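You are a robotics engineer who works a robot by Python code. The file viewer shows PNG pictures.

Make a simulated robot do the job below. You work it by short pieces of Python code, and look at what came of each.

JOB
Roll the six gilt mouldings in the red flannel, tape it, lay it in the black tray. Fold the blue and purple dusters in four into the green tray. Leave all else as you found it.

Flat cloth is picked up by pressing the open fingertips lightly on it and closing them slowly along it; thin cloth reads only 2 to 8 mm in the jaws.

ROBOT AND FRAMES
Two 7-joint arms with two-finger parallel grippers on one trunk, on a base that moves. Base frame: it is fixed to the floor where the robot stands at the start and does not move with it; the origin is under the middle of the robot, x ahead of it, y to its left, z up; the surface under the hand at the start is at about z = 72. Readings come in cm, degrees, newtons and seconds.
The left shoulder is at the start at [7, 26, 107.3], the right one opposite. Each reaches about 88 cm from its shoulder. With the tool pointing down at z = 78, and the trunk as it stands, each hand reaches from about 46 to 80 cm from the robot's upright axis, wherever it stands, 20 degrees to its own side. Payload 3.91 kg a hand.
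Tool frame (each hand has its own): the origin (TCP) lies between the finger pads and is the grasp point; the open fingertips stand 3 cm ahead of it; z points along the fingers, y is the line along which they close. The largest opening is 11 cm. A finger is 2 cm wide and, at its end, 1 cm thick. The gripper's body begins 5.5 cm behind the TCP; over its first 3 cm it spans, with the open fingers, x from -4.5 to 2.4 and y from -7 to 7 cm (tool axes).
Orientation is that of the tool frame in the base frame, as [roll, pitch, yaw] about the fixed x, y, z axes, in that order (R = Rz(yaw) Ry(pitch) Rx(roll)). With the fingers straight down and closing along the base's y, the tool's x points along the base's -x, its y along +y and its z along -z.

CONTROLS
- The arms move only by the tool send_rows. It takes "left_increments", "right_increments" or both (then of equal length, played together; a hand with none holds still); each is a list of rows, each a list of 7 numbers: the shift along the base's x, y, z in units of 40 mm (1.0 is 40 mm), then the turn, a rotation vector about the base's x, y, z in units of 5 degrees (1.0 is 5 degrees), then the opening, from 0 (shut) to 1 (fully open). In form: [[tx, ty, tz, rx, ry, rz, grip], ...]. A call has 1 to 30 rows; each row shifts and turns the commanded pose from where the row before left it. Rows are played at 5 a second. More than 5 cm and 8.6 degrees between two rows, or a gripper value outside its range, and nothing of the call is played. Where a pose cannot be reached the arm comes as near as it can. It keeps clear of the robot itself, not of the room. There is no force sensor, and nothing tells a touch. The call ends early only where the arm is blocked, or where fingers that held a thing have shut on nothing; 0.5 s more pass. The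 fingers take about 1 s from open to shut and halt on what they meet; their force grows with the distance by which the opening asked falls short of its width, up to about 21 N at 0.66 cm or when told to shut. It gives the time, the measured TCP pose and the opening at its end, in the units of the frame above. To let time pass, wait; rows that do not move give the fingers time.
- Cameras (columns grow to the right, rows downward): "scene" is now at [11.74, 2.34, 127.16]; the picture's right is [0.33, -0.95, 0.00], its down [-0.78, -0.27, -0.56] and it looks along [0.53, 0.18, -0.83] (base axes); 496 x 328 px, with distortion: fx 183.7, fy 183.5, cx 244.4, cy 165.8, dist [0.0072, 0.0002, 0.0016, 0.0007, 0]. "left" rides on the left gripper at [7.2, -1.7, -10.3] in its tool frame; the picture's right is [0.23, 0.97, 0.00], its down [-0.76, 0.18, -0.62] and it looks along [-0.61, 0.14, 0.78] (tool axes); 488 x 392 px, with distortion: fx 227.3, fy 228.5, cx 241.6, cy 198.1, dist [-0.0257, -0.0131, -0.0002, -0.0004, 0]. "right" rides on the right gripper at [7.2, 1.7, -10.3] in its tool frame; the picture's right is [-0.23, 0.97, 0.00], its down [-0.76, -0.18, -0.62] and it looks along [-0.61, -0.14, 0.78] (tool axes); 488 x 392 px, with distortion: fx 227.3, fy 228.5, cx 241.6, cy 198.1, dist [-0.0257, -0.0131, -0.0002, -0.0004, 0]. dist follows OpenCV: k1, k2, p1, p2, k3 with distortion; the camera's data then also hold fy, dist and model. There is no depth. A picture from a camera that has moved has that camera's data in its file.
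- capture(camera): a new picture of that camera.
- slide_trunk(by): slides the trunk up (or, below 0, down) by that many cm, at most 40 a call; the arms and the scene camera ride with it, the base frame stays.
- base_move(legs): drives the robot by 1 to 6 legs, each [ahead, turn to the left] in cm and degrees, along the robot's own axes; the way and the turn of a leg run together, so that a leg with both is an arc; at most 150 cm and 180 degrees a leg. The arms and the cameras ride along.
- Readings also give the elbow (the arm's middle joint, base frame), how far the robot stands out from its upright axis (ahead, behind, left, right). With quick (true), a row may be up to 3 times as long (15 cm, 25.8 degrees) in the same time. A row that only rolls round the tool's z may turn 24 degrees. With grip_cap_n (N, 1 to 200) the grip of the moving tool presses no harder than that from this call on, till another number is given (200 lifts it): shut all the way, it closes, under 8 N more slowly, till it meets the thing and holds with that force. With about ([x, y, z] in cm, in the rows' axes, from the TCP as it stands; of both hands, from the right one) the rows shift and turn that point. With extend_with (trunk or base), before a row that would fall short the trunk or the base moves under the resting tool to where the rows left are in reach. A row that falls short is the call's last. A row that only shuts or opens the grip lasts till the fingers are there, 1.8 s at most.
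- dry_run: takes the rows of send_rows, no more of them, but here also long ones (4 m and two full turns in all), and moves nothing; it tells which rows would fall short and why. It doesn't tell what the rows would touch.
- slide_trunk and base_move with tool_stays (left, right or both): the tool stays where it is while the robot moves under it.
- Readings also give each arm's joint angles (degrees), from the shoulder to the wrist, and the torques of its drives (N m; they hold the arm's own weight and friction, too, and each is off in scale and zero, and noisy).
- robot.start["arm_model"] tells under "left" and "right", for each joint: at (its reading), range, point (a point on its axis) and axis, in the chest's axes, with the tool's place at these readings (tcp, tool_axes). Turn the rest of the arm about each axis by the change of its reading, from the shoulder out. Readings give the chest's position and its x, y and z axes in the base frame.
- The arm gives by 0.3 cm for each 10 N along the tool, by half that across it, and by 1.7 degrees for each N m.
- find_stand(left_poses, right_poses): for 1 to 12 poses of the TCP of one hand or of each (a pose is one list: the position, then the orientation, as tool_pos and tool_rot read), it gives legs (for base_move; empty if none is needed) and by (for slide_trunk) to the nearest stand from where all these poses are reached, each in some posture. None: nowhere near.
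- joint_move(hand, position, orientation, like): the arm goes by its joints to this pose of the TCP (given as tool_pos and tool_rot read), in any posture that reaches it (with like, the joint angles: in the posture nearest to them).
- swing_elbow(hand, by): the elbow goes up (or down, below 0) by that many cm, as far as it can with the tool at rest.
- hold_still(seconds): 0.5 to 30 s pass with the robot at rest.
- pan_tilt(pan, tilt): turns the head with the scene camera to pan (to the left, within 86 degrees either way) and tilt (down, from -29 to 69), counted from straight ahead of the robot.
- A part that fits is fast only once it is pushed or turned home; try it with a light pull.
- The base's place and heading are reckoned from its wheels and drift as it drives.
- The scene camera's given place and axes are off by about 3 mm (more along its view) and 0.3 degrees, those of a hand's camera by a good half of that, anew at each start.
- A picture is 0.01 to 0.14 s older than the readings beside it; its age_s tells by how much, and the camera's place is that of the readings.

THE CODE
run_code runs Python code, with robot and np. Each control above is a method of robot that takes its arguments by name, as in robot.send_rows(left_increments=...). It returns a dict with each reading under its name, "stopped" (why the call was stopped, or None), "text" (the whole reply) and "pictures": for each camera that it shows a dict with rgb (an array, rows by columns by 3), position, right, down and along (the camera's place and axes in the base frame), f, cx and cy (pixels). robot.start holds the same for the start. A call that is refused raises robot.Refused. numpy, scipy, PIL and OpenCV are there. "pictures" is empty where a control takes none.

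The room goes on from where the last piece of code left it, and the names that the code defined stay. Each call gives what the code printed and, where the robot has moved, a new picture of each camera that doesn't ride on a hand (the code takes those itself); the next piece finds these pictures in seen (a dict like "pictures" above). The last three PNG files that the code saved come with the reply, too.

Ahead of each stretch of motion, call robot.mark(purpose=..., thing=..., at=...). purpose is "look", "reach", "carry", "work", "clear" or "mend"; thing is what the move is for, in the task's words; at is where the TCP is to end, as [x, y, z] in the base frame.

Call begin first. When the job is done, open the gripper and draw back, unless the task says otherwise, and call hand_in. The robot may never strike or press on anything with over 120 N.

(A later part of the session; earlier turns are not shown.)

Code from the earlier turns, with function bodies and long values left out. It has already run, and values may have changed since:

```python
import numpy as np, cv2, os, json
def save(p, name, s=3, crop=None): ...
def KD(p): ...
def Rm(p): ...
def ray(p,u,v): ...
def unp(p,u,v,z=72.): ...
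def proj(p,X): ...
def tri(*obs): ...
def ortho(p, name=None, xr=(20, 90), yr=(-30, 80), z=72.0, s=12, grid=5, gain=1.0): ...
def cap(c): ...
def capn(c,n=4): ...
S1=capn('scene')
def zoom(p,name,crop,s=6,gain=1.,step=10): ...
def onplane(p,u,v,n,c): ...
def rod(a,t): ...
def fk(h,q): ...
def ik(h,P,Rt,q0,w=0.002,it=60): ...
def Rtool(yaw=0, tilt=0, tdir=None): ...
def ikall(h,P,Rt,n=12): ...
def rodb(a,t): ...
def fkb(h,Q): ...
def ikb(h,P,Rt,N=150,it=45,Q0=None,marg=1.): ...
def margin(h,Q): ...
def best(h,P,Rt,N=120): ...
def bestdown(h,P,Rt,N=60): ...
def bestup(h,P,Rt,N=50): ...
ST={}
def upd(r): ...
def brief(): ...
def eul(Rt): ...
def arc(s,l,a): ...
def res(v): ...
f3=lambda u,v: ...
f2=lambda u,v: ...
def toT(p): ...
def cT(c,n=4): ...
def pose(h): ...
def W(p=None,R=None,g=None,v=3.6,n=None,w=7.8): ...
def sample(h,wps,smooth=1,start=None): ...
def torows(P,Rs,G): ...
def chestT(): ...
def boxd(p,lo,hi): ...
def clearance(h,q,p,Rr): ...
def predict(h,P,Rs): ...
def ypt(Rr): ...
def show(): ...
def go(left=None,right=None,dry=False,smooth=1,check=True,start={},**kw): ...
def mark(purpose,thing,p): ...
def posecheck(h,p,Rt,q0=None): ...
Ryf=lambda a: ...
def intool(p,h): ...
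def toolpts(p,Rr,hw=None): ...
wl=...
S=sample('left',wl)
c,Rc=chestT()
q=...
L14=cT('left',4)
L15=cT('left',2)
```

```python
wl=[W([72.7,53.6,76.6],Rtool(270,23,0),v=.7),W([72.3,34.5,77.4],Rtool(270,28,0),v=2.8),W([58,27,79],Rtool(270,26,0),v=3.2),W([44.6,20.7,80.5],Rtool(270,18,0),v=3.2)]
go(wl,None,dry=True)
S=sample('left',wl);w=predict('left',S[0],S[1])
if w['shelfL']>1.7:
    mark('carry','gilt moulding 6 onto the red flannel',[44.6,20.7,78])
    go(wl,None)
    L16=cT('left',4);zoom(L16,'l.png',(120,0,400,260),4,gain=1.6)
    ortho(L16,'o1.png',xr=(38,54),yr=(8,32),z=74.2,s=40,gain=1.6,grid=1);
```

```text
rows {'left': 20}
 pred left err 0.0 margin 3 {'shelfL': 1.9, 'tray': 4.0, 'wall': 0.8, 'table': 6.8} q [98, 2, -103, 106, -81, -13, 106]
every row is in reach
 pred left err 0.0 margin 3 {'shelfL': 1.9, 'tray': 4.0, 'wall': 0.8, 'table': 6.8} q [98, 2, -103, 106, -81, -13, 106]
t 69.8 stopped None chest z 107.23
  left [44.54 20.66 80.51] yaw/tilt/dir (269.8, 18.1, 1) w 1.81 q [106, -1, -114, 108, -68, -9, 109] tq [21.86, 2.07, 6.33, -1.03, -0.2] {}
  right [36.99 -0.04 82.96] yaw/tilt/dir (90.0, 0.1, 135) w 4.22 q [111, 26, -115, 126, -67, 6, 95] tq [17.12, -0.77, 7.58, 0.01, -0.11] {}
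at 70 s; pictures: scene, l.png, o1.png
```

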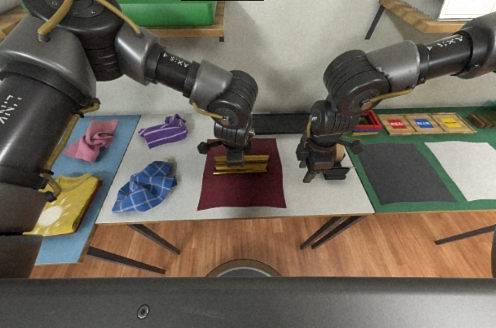

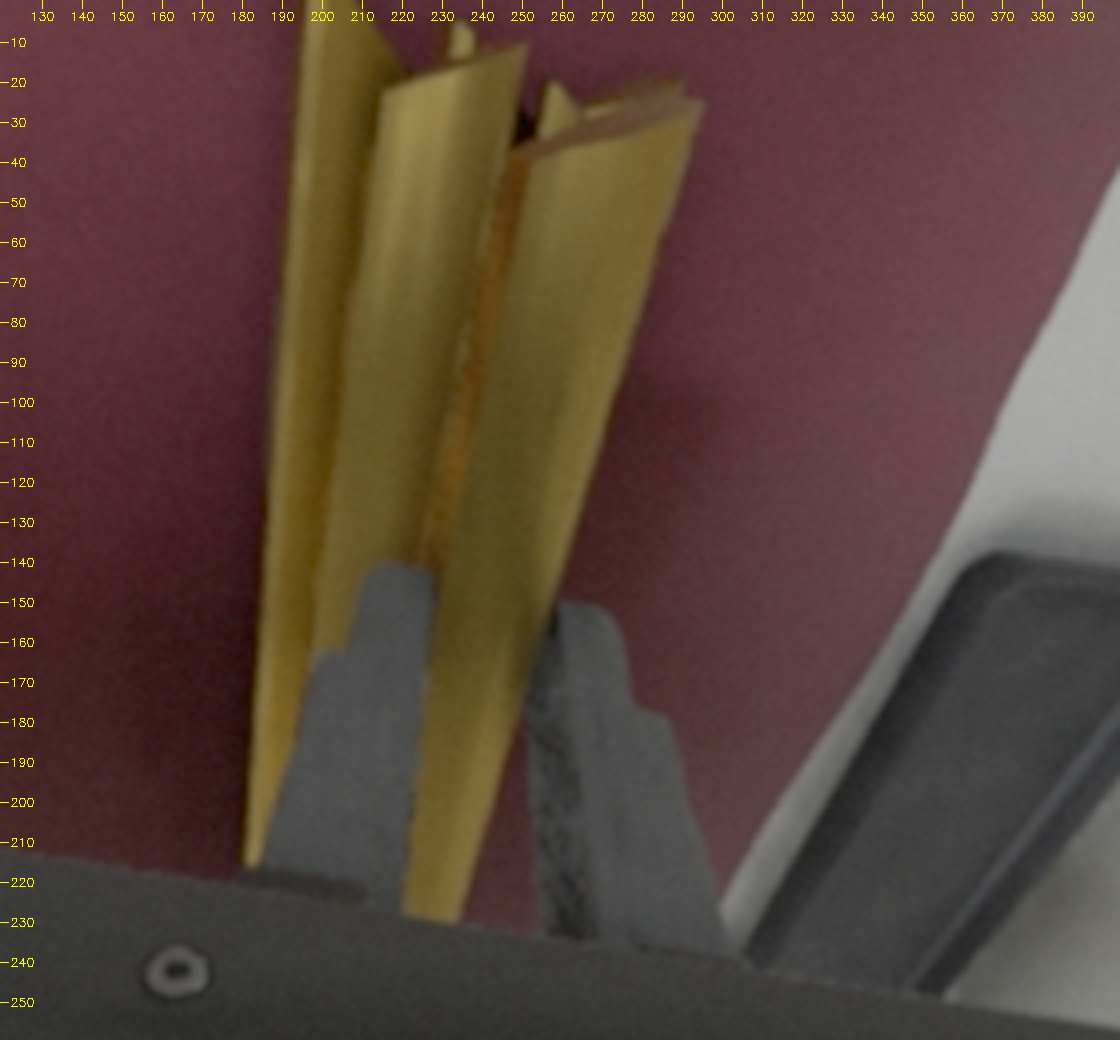

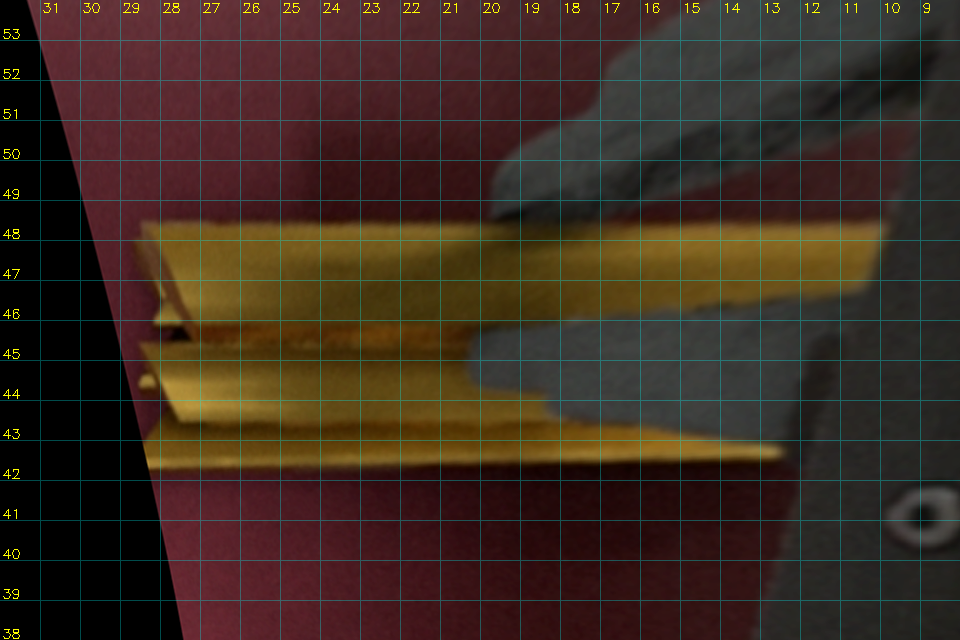

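```python
go([W([44.5,20.8,79.2],Rtool(270,21,0),v=.8),W([44.5,20.8,78.7],v=.3),W(n=1),W(g=2.7)],None,smooth=0)
L17=cT('left',4);zoom(L17,'l.png',(120,0,400,260),4,gain=1.6);
```

```text
t 71.3 stopped None chest z 107.23
  left [44.54 20.82 78.64] yaw/tilt/dir (270.0, 21.0, -1) w 2.74 q [104, -1, -116, 109, -68, -15, 111] tq [22.55, 1.54, 6.2, -0.75, -0.41] {}
  right [36.99 -0.02 82.98] yaw/tilt/dir (90.0, 0.1, 135) w 4.22 q [111, 26, -115, 126, -67, 6, 95] tq [16.13, -0.65, 7.22, 0.04, -0.02] {}
at 71 s; pictures: scene, l.png
```

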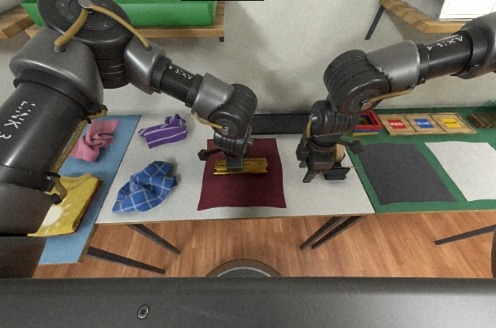

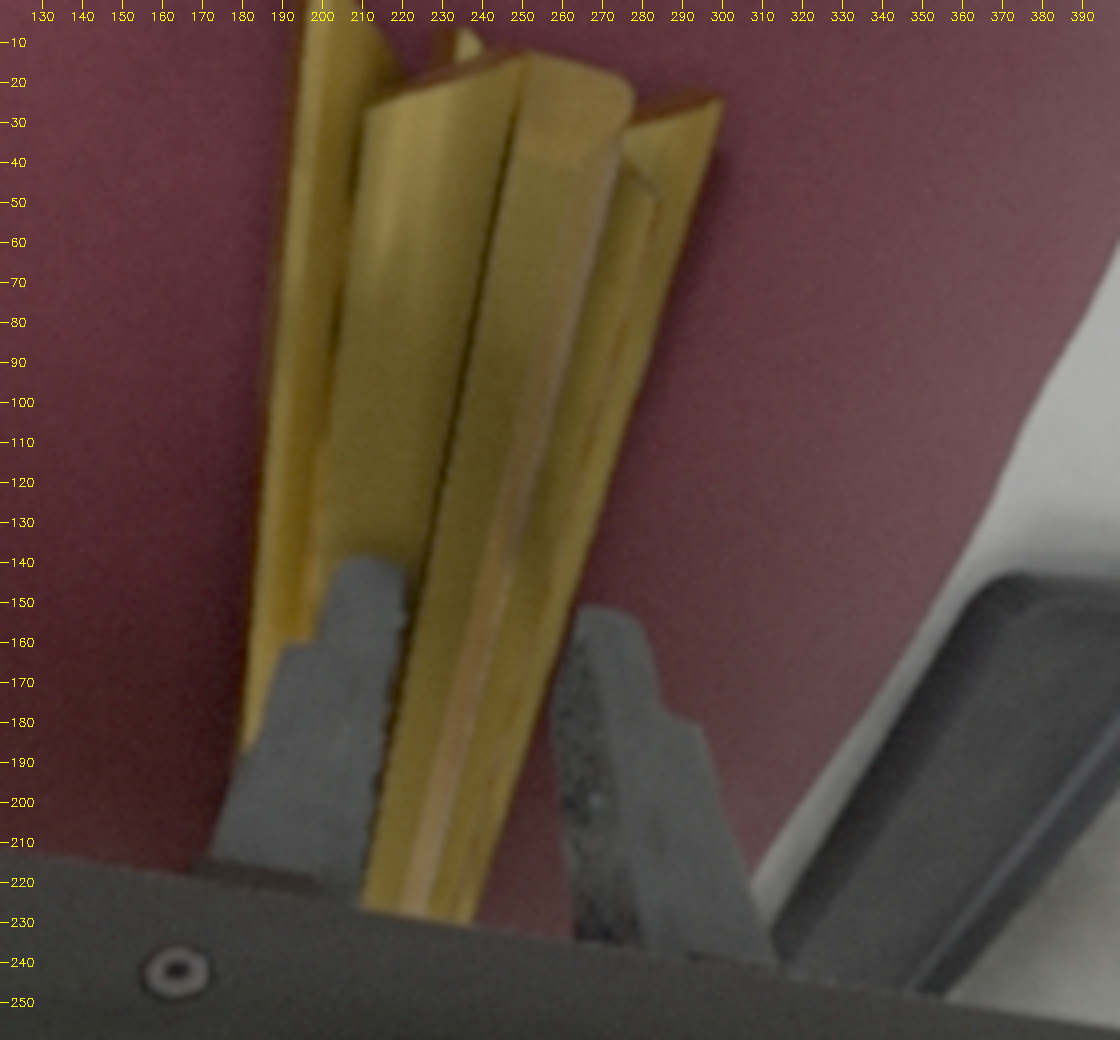

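```python
wl=[W([44.2,21.2,80.6],v=1.5),W([52,26.5,79.3],Rtool(270,20,0),g=3.3,v=2.8),W([56.6,27.3,76.8],Rtool(270,7,0),v=2.2),W([57.3,27.3,75.8],Rtool(270),v=.8,w=4)]
wr=[W([53,8,80.5],Rtool(90,5,0),g=3.3),W([57.1,10.9,77.2],Rtool(90),v=2),W([57.1,10.9,75.8],v=.7)]
go(wl,wr,dry=True)
S=sample('left',wl);w=predict('left',S[0],S[1])
if w['shelfL']>1.7:
    mark('reach','far edge of the red flannel',[57.3,27.3,75.1])
    go(wl,wr)
    L18=cT('left',4);R18=cT('right',4);save(L18,'l.png',2);save(R18,'r.png',2)
    S18=cT('scene',6);zoom(S18,'s.png',(190,120,290,220),9,gain=1.3);
```

```text
rows {'left': 11, 'right': 12}
 pred left err 0.0 margin 15 {'shelfL': 1.8, 'tray': 4.0} q [98, 2, -123, 65, -63, 20, 68]
 pred right err 0.0 margin 17 {'shelfL': 6.9} q [97, -3, -124, 60, -63, 23, 64]
every row is in reach
 pred left err 0.0 margin 15 {'shelfL': 1.8, 'tray': 4.0} q [98, 2, -123, 65, -63, 20, 68]
t 74.2 stopped None chest z 107.23
  left [57.33 27.28 75.8 ] yaw/tilt/dir (269.9, 0.3, 180) w 3.33 q [98, 2, -123, 64, -63, 21, 67] tq [26.86, 0.79, 5.86, -2.06, -0.18] {'shelfL': 1.8, 'tray': 4.0}
  right [57.1  10.89 75.85] yaw/tilt/dir (90.1, 0.1, -135) w 3.33 q [97, -3, -123, 59, -64, 23, 63] tq [21.93, 0.13, 5.68, -1.77, 0.04] {}
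at 74 s; pictures: scene, l.png, r.png, s.png
```

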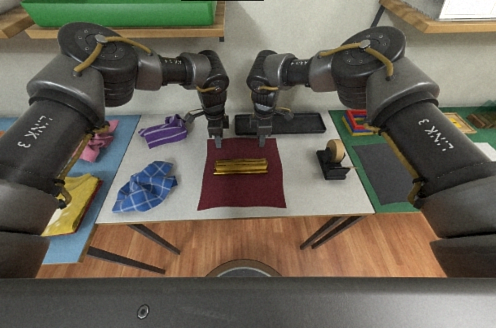

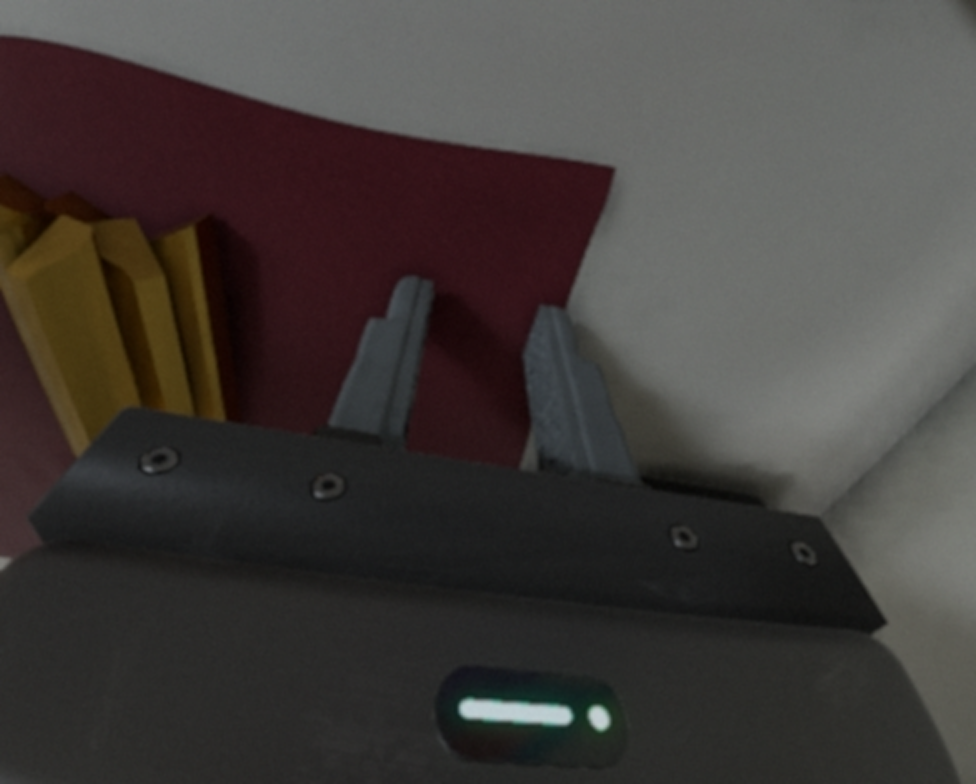

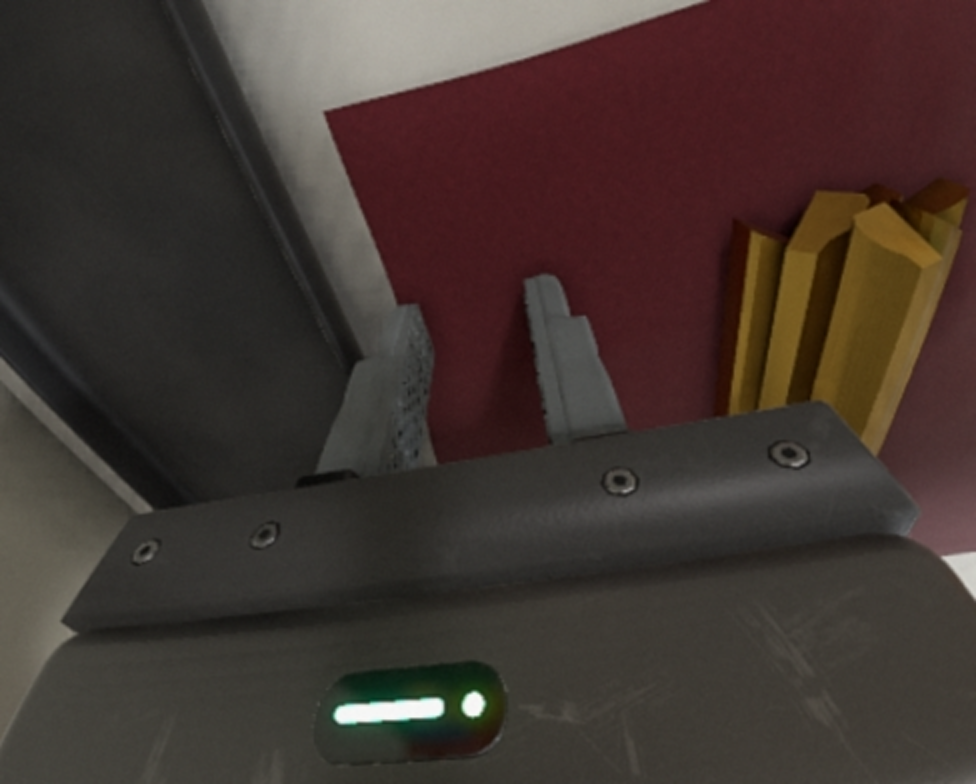

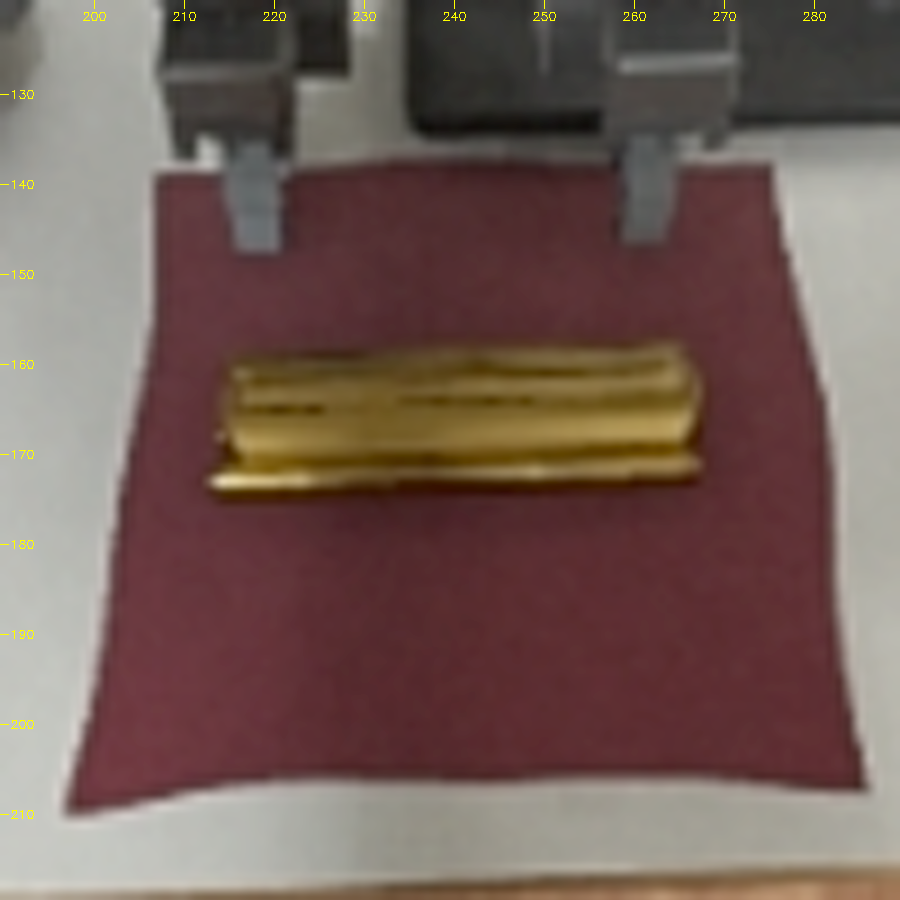

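```python
def tq(h): return np.array(ST[h+'_joint torques'],float)
def jac(h):
    c,Rc=chestT();p,Rr,pts,axs=fk(h,np.array(ST[h+'_joint angles'],float));tip=p+3*Rr[:,2]
    return np.cross(axs,tip-pts)@Rc.T/100.
T0={h:tq(h) for h in('left','right')}
go([W([57.3,27.3,75.1],Rtool(270),v=.35)],[W([57.1,10.9,75.1],Rtool(90),v=.35)],smooth=0)
for h in T0:
    J=jac(h);print(h,(tq(h)-T0[h]),J[:,2],'Fz',-(J[:,2]@(tq(h)-T0[h]))/(J[:,2]@J[:,2]))
L19=cT('left',4);R19=cT('right',4);zoom(L19,'l.png',(150,60,350,240),5,gain=1.8);zoom(R19,'r.png',(140,40,340,240),5,gain=1.8);
```

```text
t 75.3 stopped None chest z 107.24
  left [57.27 27.32 75.17] yaw/tilt/dir (270.0, 0.3, 0) w 3.33 q [97, 2, -123, 65, -63, 20, 68] tq [26.49, -0.83, 4.93, -2.06, -0.21] {'shelfL': 2.3, 'tray': 4.6}
  right [57.11 10.89 75.12] yaw/tilt/dir (90.1, 0.1, -90) w 3.33 q [96, -3, -124, 59, -63, 23, 63] tq [21.3, 0.97, 5.32, -1.36, 0.09] {}
left [-0.37 -1.62 -0.93  0.   -0.03  0.07 -0.11] [ 0.55  0.02  0.18 -0.1   0.   -0.   -0.  ] Fz 1.175332617658092
right [-0.63  0.84 -0.36  0.41  0.05 -0.18  0.02] [ 0.55  0.02  0.16 -0.12 -0.   -0.    0.  ] Fz 1.26301026911452
at 75 s; pictures: scene, l.png, r.png
```

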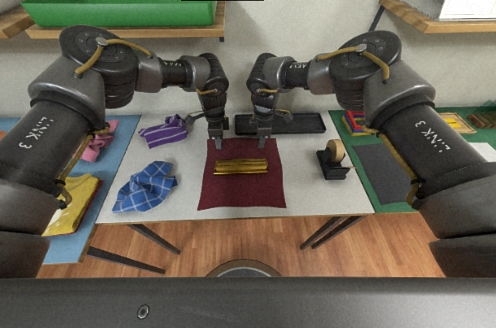

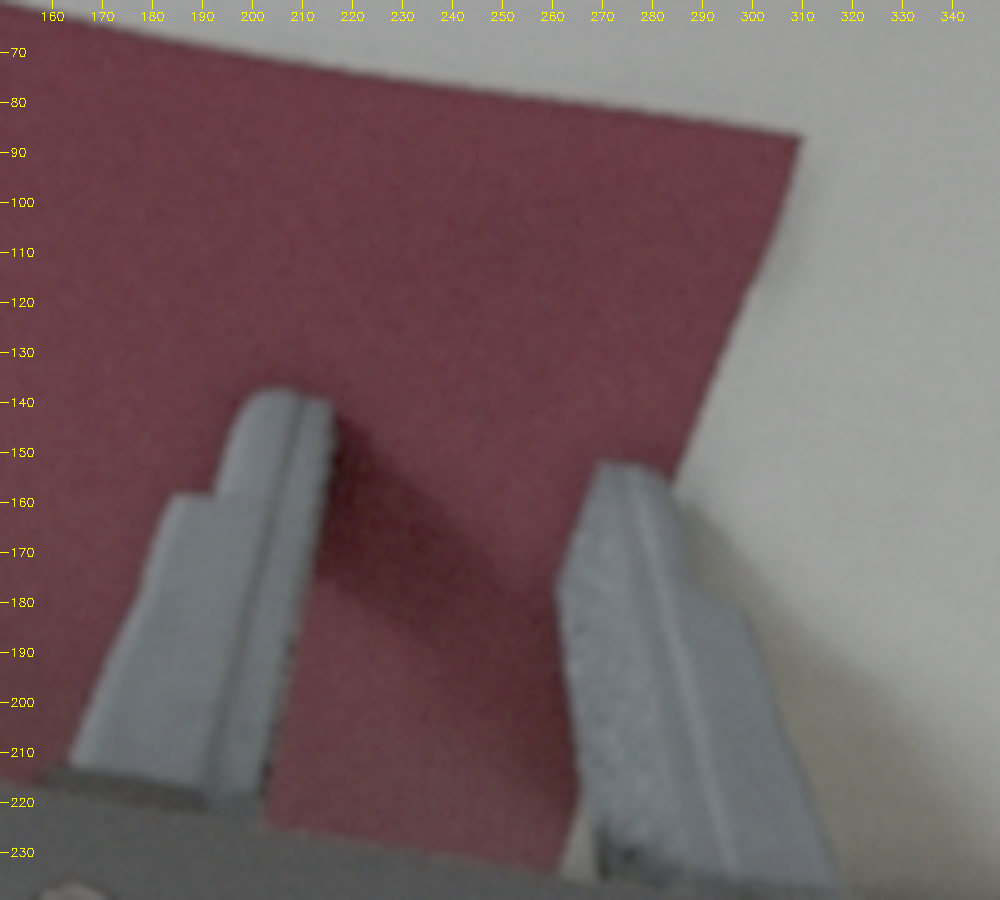

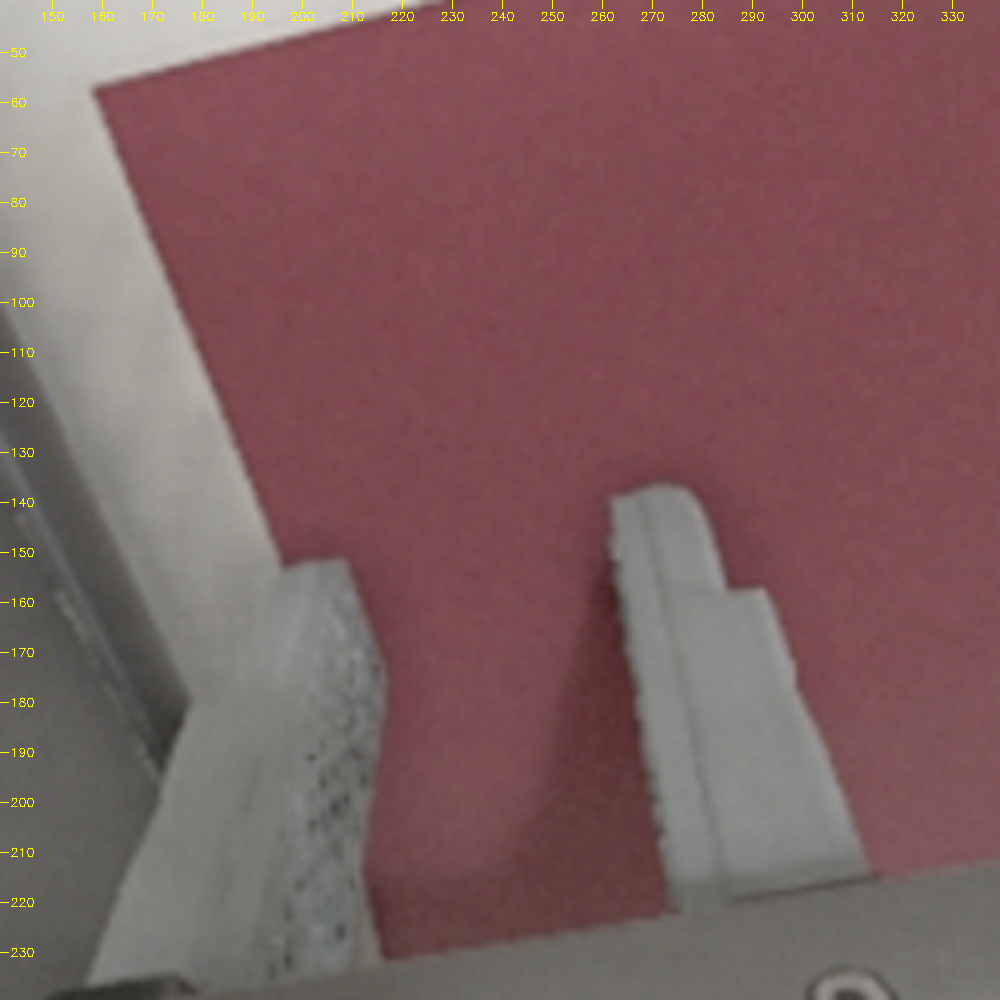

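```python
wl=[W([57.3,27.3,74.95],Rtool(270),n=1),W([55.9,27.3,74.95],g=0,n=8),W(n=2)]
wr=[W([57.1,10.9,74.95],Rtool(90),n=1),W([55.7,10.9,74.95],g=0,n=8),W(n=2)]
go(wl,wr,smooth=0)
for h in T0:
    J=jac(h);print(h,(tq(h)-T0[h]),'Fz',-(J[:,2]@(tq(h)-T0[h]))/(J[:,2]@J[:,2]))
L20=cT('left',4);R20=cT('right',4);zoom(L20,'l.png',(0,0,400,260),3,gain=1.8,step=20);zoom(R20,'r.png',(88,0,488,260),3,gain=1.8,step=20);
S20=cT('scene',6);zoom(S20,'s.png',(190,120,290,220),9,gain=1.3);
```

```text
t 78.0 stopped None chest z 107.23
  left [55.9  27.24 75.17] yaw/tilt/dir (270.1, 0.4, -45) w 0.18 q [97, 4, -121, 70, -63, 17, 70] tq [23.78, 0.34, 4.83, -1.43, -0.29] {'shelfL': 2.6, 'tray': 4.9}
  right [55.74 10.92 75.11] yaw/tilt/dir (90.1, 0.6, 45) w 0.18 q [97, -1, -121, 65, -63, 19, 66] tq [20.05, 0.85, 5.18, -0.9, -0.32] {}
left [-3.08 -0.45 -1.03  0.63 -0.11  0.22 -0.04] Fz 5.747331452651432
right [-1.88  0.72 -0.5   0.87 -0.36 -0.03  0.11] Fz 3.5129258295212473
at 78 s; pictures: scene, l.png, r.png, s.png
```

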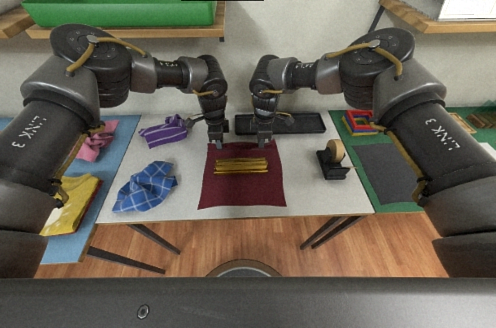

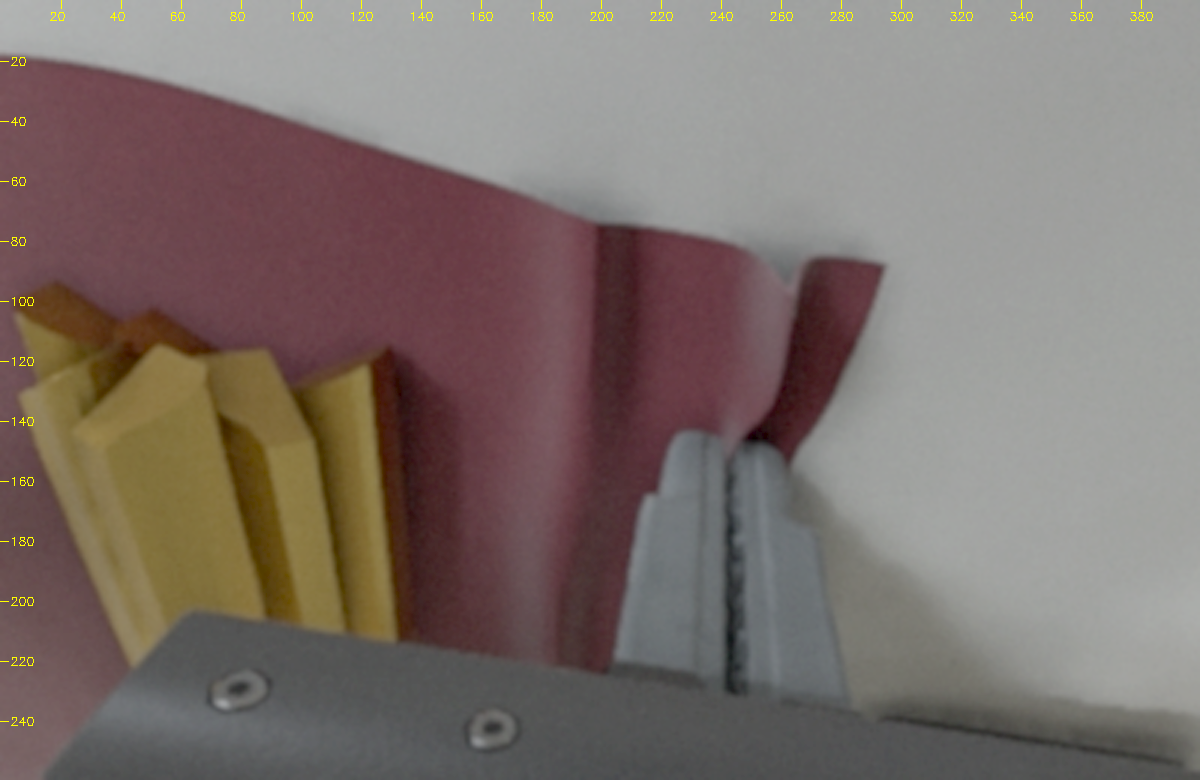

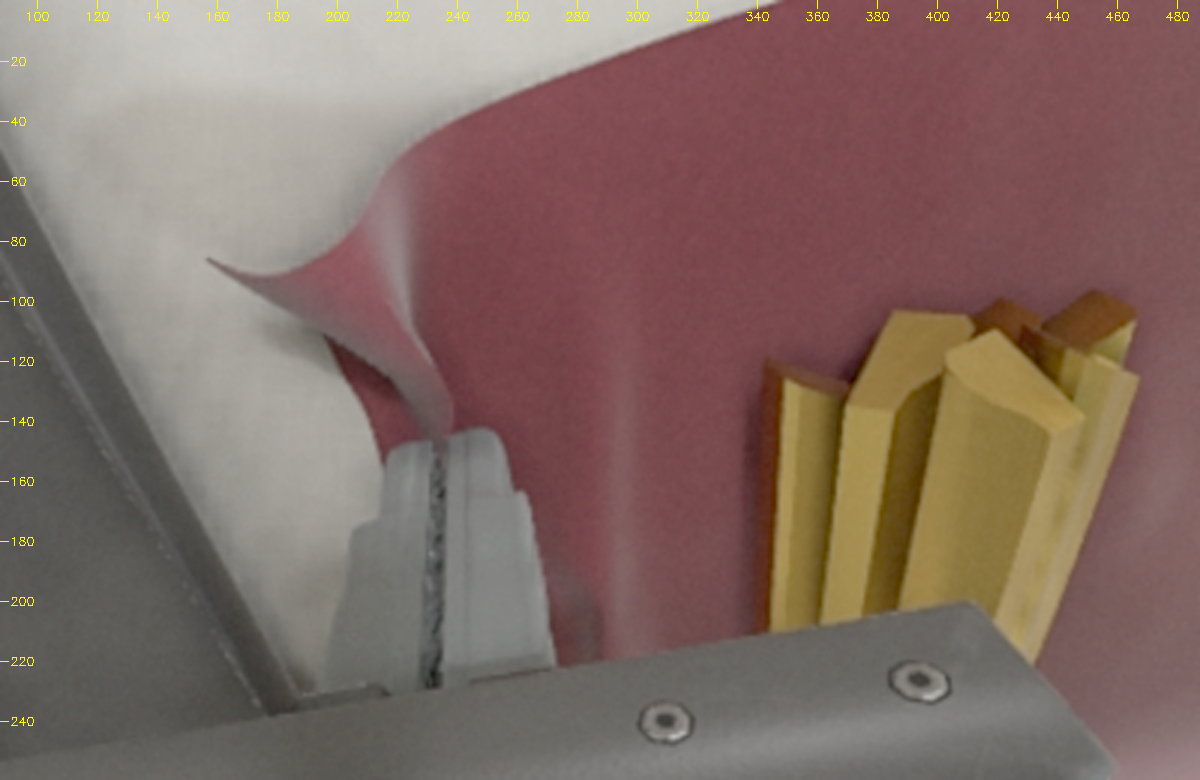

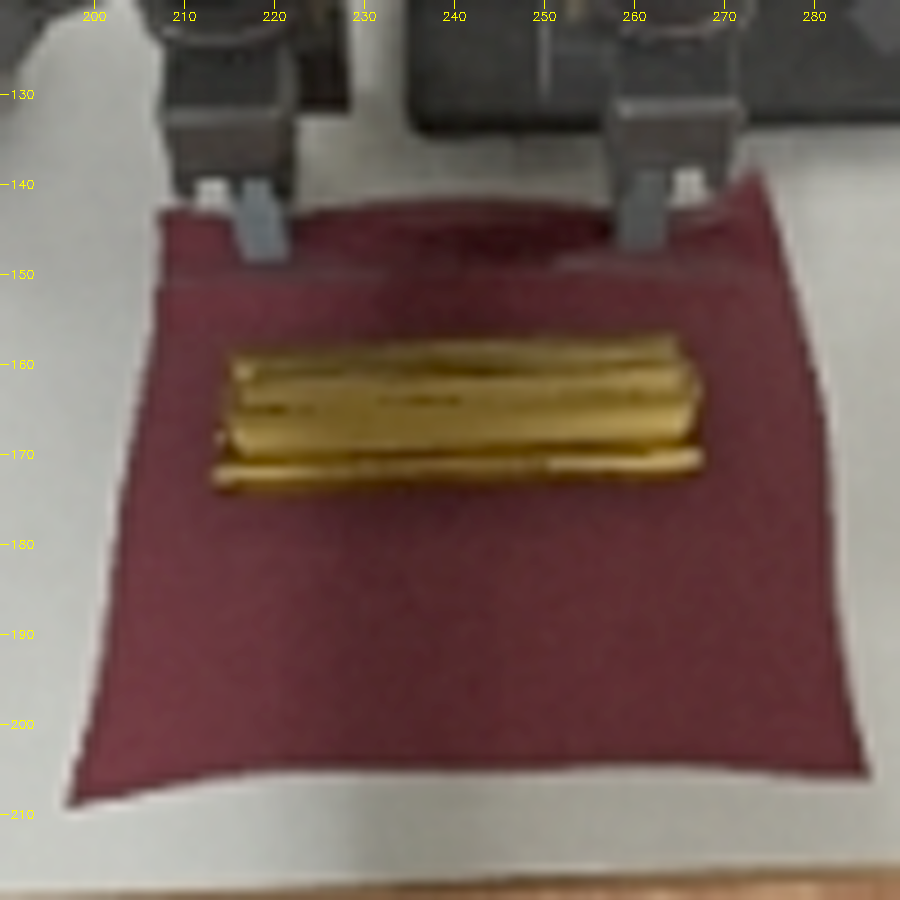

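```python
def TP(tip,Rr,**k): return W(np.array(tip,float)-3*Rr[:,2],Rr,**k)
arcp=[(55.6,74.0,7),(54.6,76.2,15),(52.8,78.0,23),(50.5,79.0,30),(48,79.1,36),(45.8,78.4,40),(44,77.1,43),(42.7,75.6,45)]
wl=[TP([x,27.3,z],Rtool(270,t,0),v=1.5) for x,z,t in arcp]
wr=[TP([x,10.9,z],Rtool(90,t,0),v=1.5) for x,z,t in arcp]
go(wl,wr,dry=True)
```

```text
rows {'left': 16, 'right': 16}
 pred left err 0.0 margin 2 {'shelfL': 2.1, 'tray': 4.4, 'table': 5.7} q [106, -20, -138, 132, -82, -43, 162]
 pred right err 0.0 margin 2 {'shelfL': 7.9, 'table': 5.7} q [105, -17, -135, 130, -82, -45, 154]
left hand would fall short: row 12, 13, 14, 15, 16 (row 12: the arm would meet the other arm; short by 0.9 cm and 1.0 degrees; another posture of the arm reaches the last pose; with extend_with the robot looks for a place from which the rows are in reach)
at 78 s; pictures: scene
```

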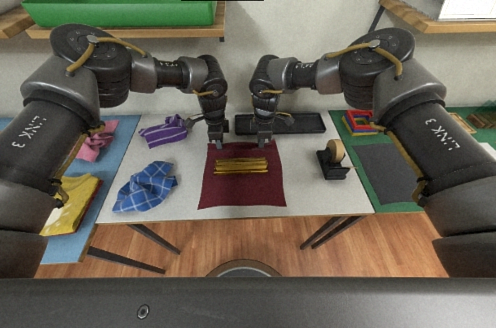

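```python
Rxs=lambda a:rod(np.array([1.,0,0]),np.radians(a))  # +a: fingers lean toward +y
def RL(t,s=0,yaw=270): return Ryf(t)@Rxs(-s)@Rtool(yaw)
def RR(t,s=0,yaw=90): return Ryf(t)@Rxs(s)@Rtool(yaw)
print(RL(0,10)[:,2],RR(0,10)[:,2])
arcp=[(55.6,74.0,7,2),(54.6,76.2,15,5),(52.8,78.0,22,8),(50.5,79.0,27,11),(48,79.1,30,14),(45.8,78.4,33,16),(44,77.1,35,18),(42.7,75.6,36,18)]
wl=[TP([x,27.3,z],RL(t,s),v=1.8) for x,z,t,s in arcp]
wr=[TP([x,10.9,z],RR(t,s),v=1.8) for x,z,t,s in arcp]
go(wl,wr,dry=True)
```

```text
[ 0.   -0.17 -0.98] [-0.    0.17 -0.98]
rows {'left': 16, 'right': 16}
 pred left err 0.0 margin 9 {'shelfL': 2.1, 'tray': 4.3, 'table': 6.2} q [98, 18, -121, 134, -58, -53, 103]
 pred right err 0.0 margin 12 {'table': 6.2} q [96, 20, -118, 132, -53, -51, 93]
every row is in reach
at 78 s; pictures: scene
```

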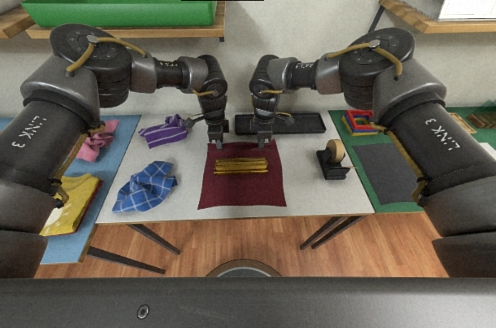

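```python
mark('work','roll the red flannel over the mouldings',[41,27.3,78])
go(wl[:6],wr[:6])
def look3(crop=(185,120,295,220),n=4):
    global Lx,Rx,Sx
    Lx=cT('left',n);Rx=cT('right',n);Sx=cT('scene',n+2)
    zoom(Lx,'l.png',(0,0,488,290),2.6,gain=1.8,step=20);zoom(Rx,'r.png',(0,0,488,290),2.6,gain=1.6,step=20)
    zoom(Sx,'s.png',crop,int(1000/(crop[2]-crop[0])),gain=1.4)
look3()
```

```text
t 80.8 stopped None chest z 107.22
  left [44.22 28.14 80.63] yaw/tilt/dir (265.2, 36.0, -28) w 0.18 q [103, 20, -117, 130, -57, -40, 99] tq [20.12, -0.17, 5.76, -0.21, -0.38] {}
  right [44.21 10.07 80.58] yaw/tilt/dir (94.5, 35.9, 28) w 0.18 q [102, 19, -117, 127, -53, -38, 93] tq [16.91, 0.06, 7.09, 0.72, -0.13] {}
at 81 s; pictures: scene, l.png, r.png, s.png
```

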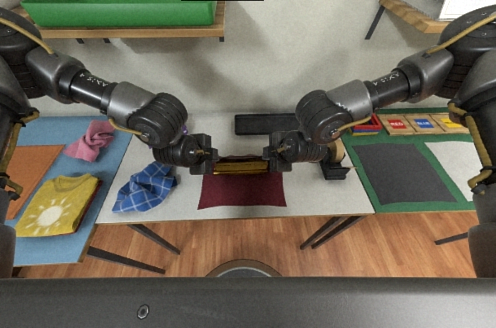

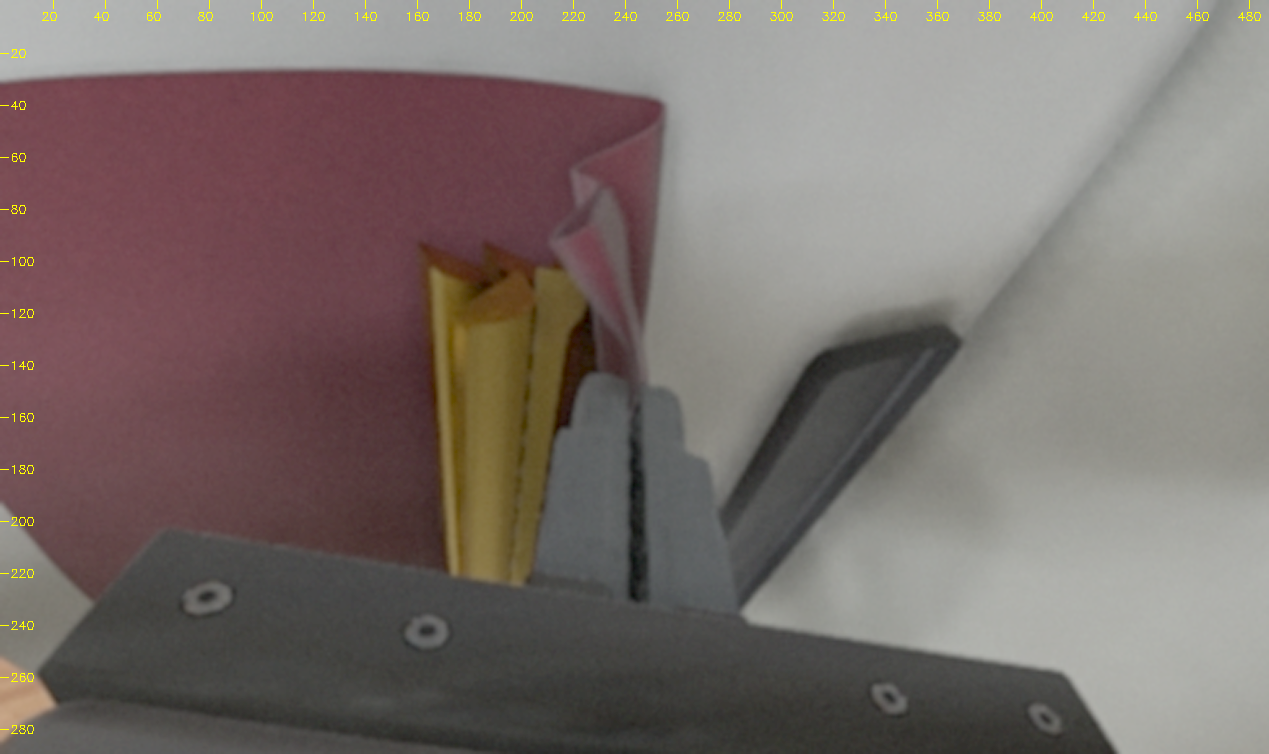

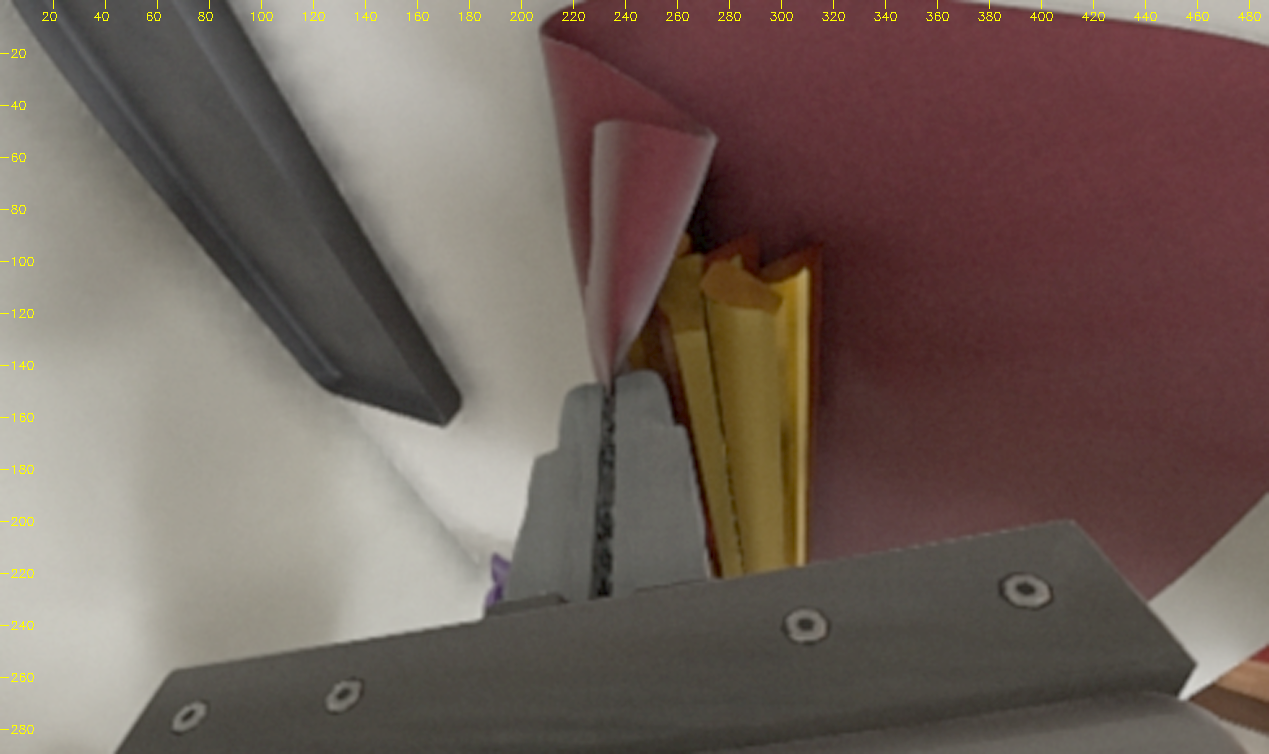

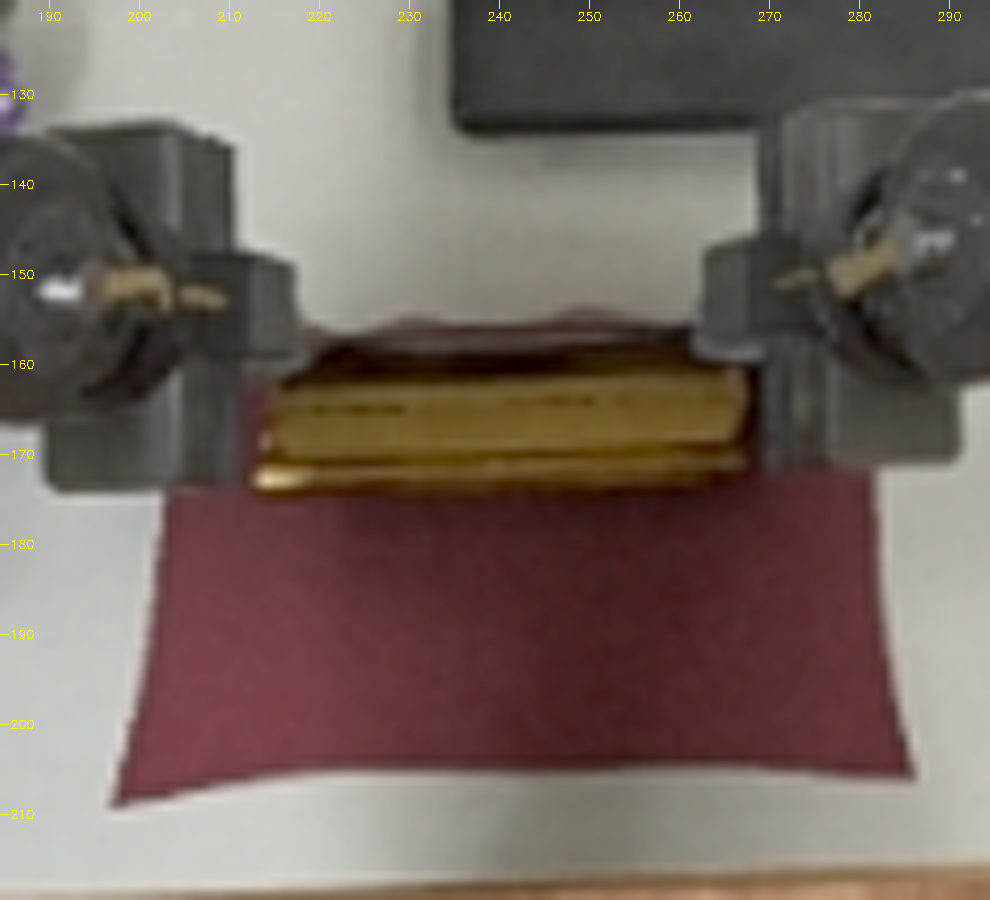

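```python
arcp=[(44,77.3,35,18),(42.6,76.0,36,18),(41.8,74.8,36,18)]
wl=[TP([x,27.3,z],RL(t,s),v=1.1) for x,z,t,s in arcp]
wr=[TP([x,10.9,z],RR(t,s),v=1.1) for x,z,t,s in arcp]
go(wl,wr)
look3()
```

```text
t 82.9 stopped None chest z 107.2
  left [40.18 28.26 77.1 ] yaw/tilt/dir (264.1, 39.5, -29) w 0.18 q [97, 17, -122, 135, -58, -55, 106] tq [19.69, 0.61, 4.82, 0.89, -0.23] {}
  right [40.12 10.   77.11] yaw/tilt/dir (95.9, 39.6, 29) w 0.18 q [96, 19, -120, 133, -53, -53, 94] tq [16.15, 0.51, 6.04, 2.36, 0.01] {}
at 84 s; pictures: scene, l.png, r.png, s.png
```

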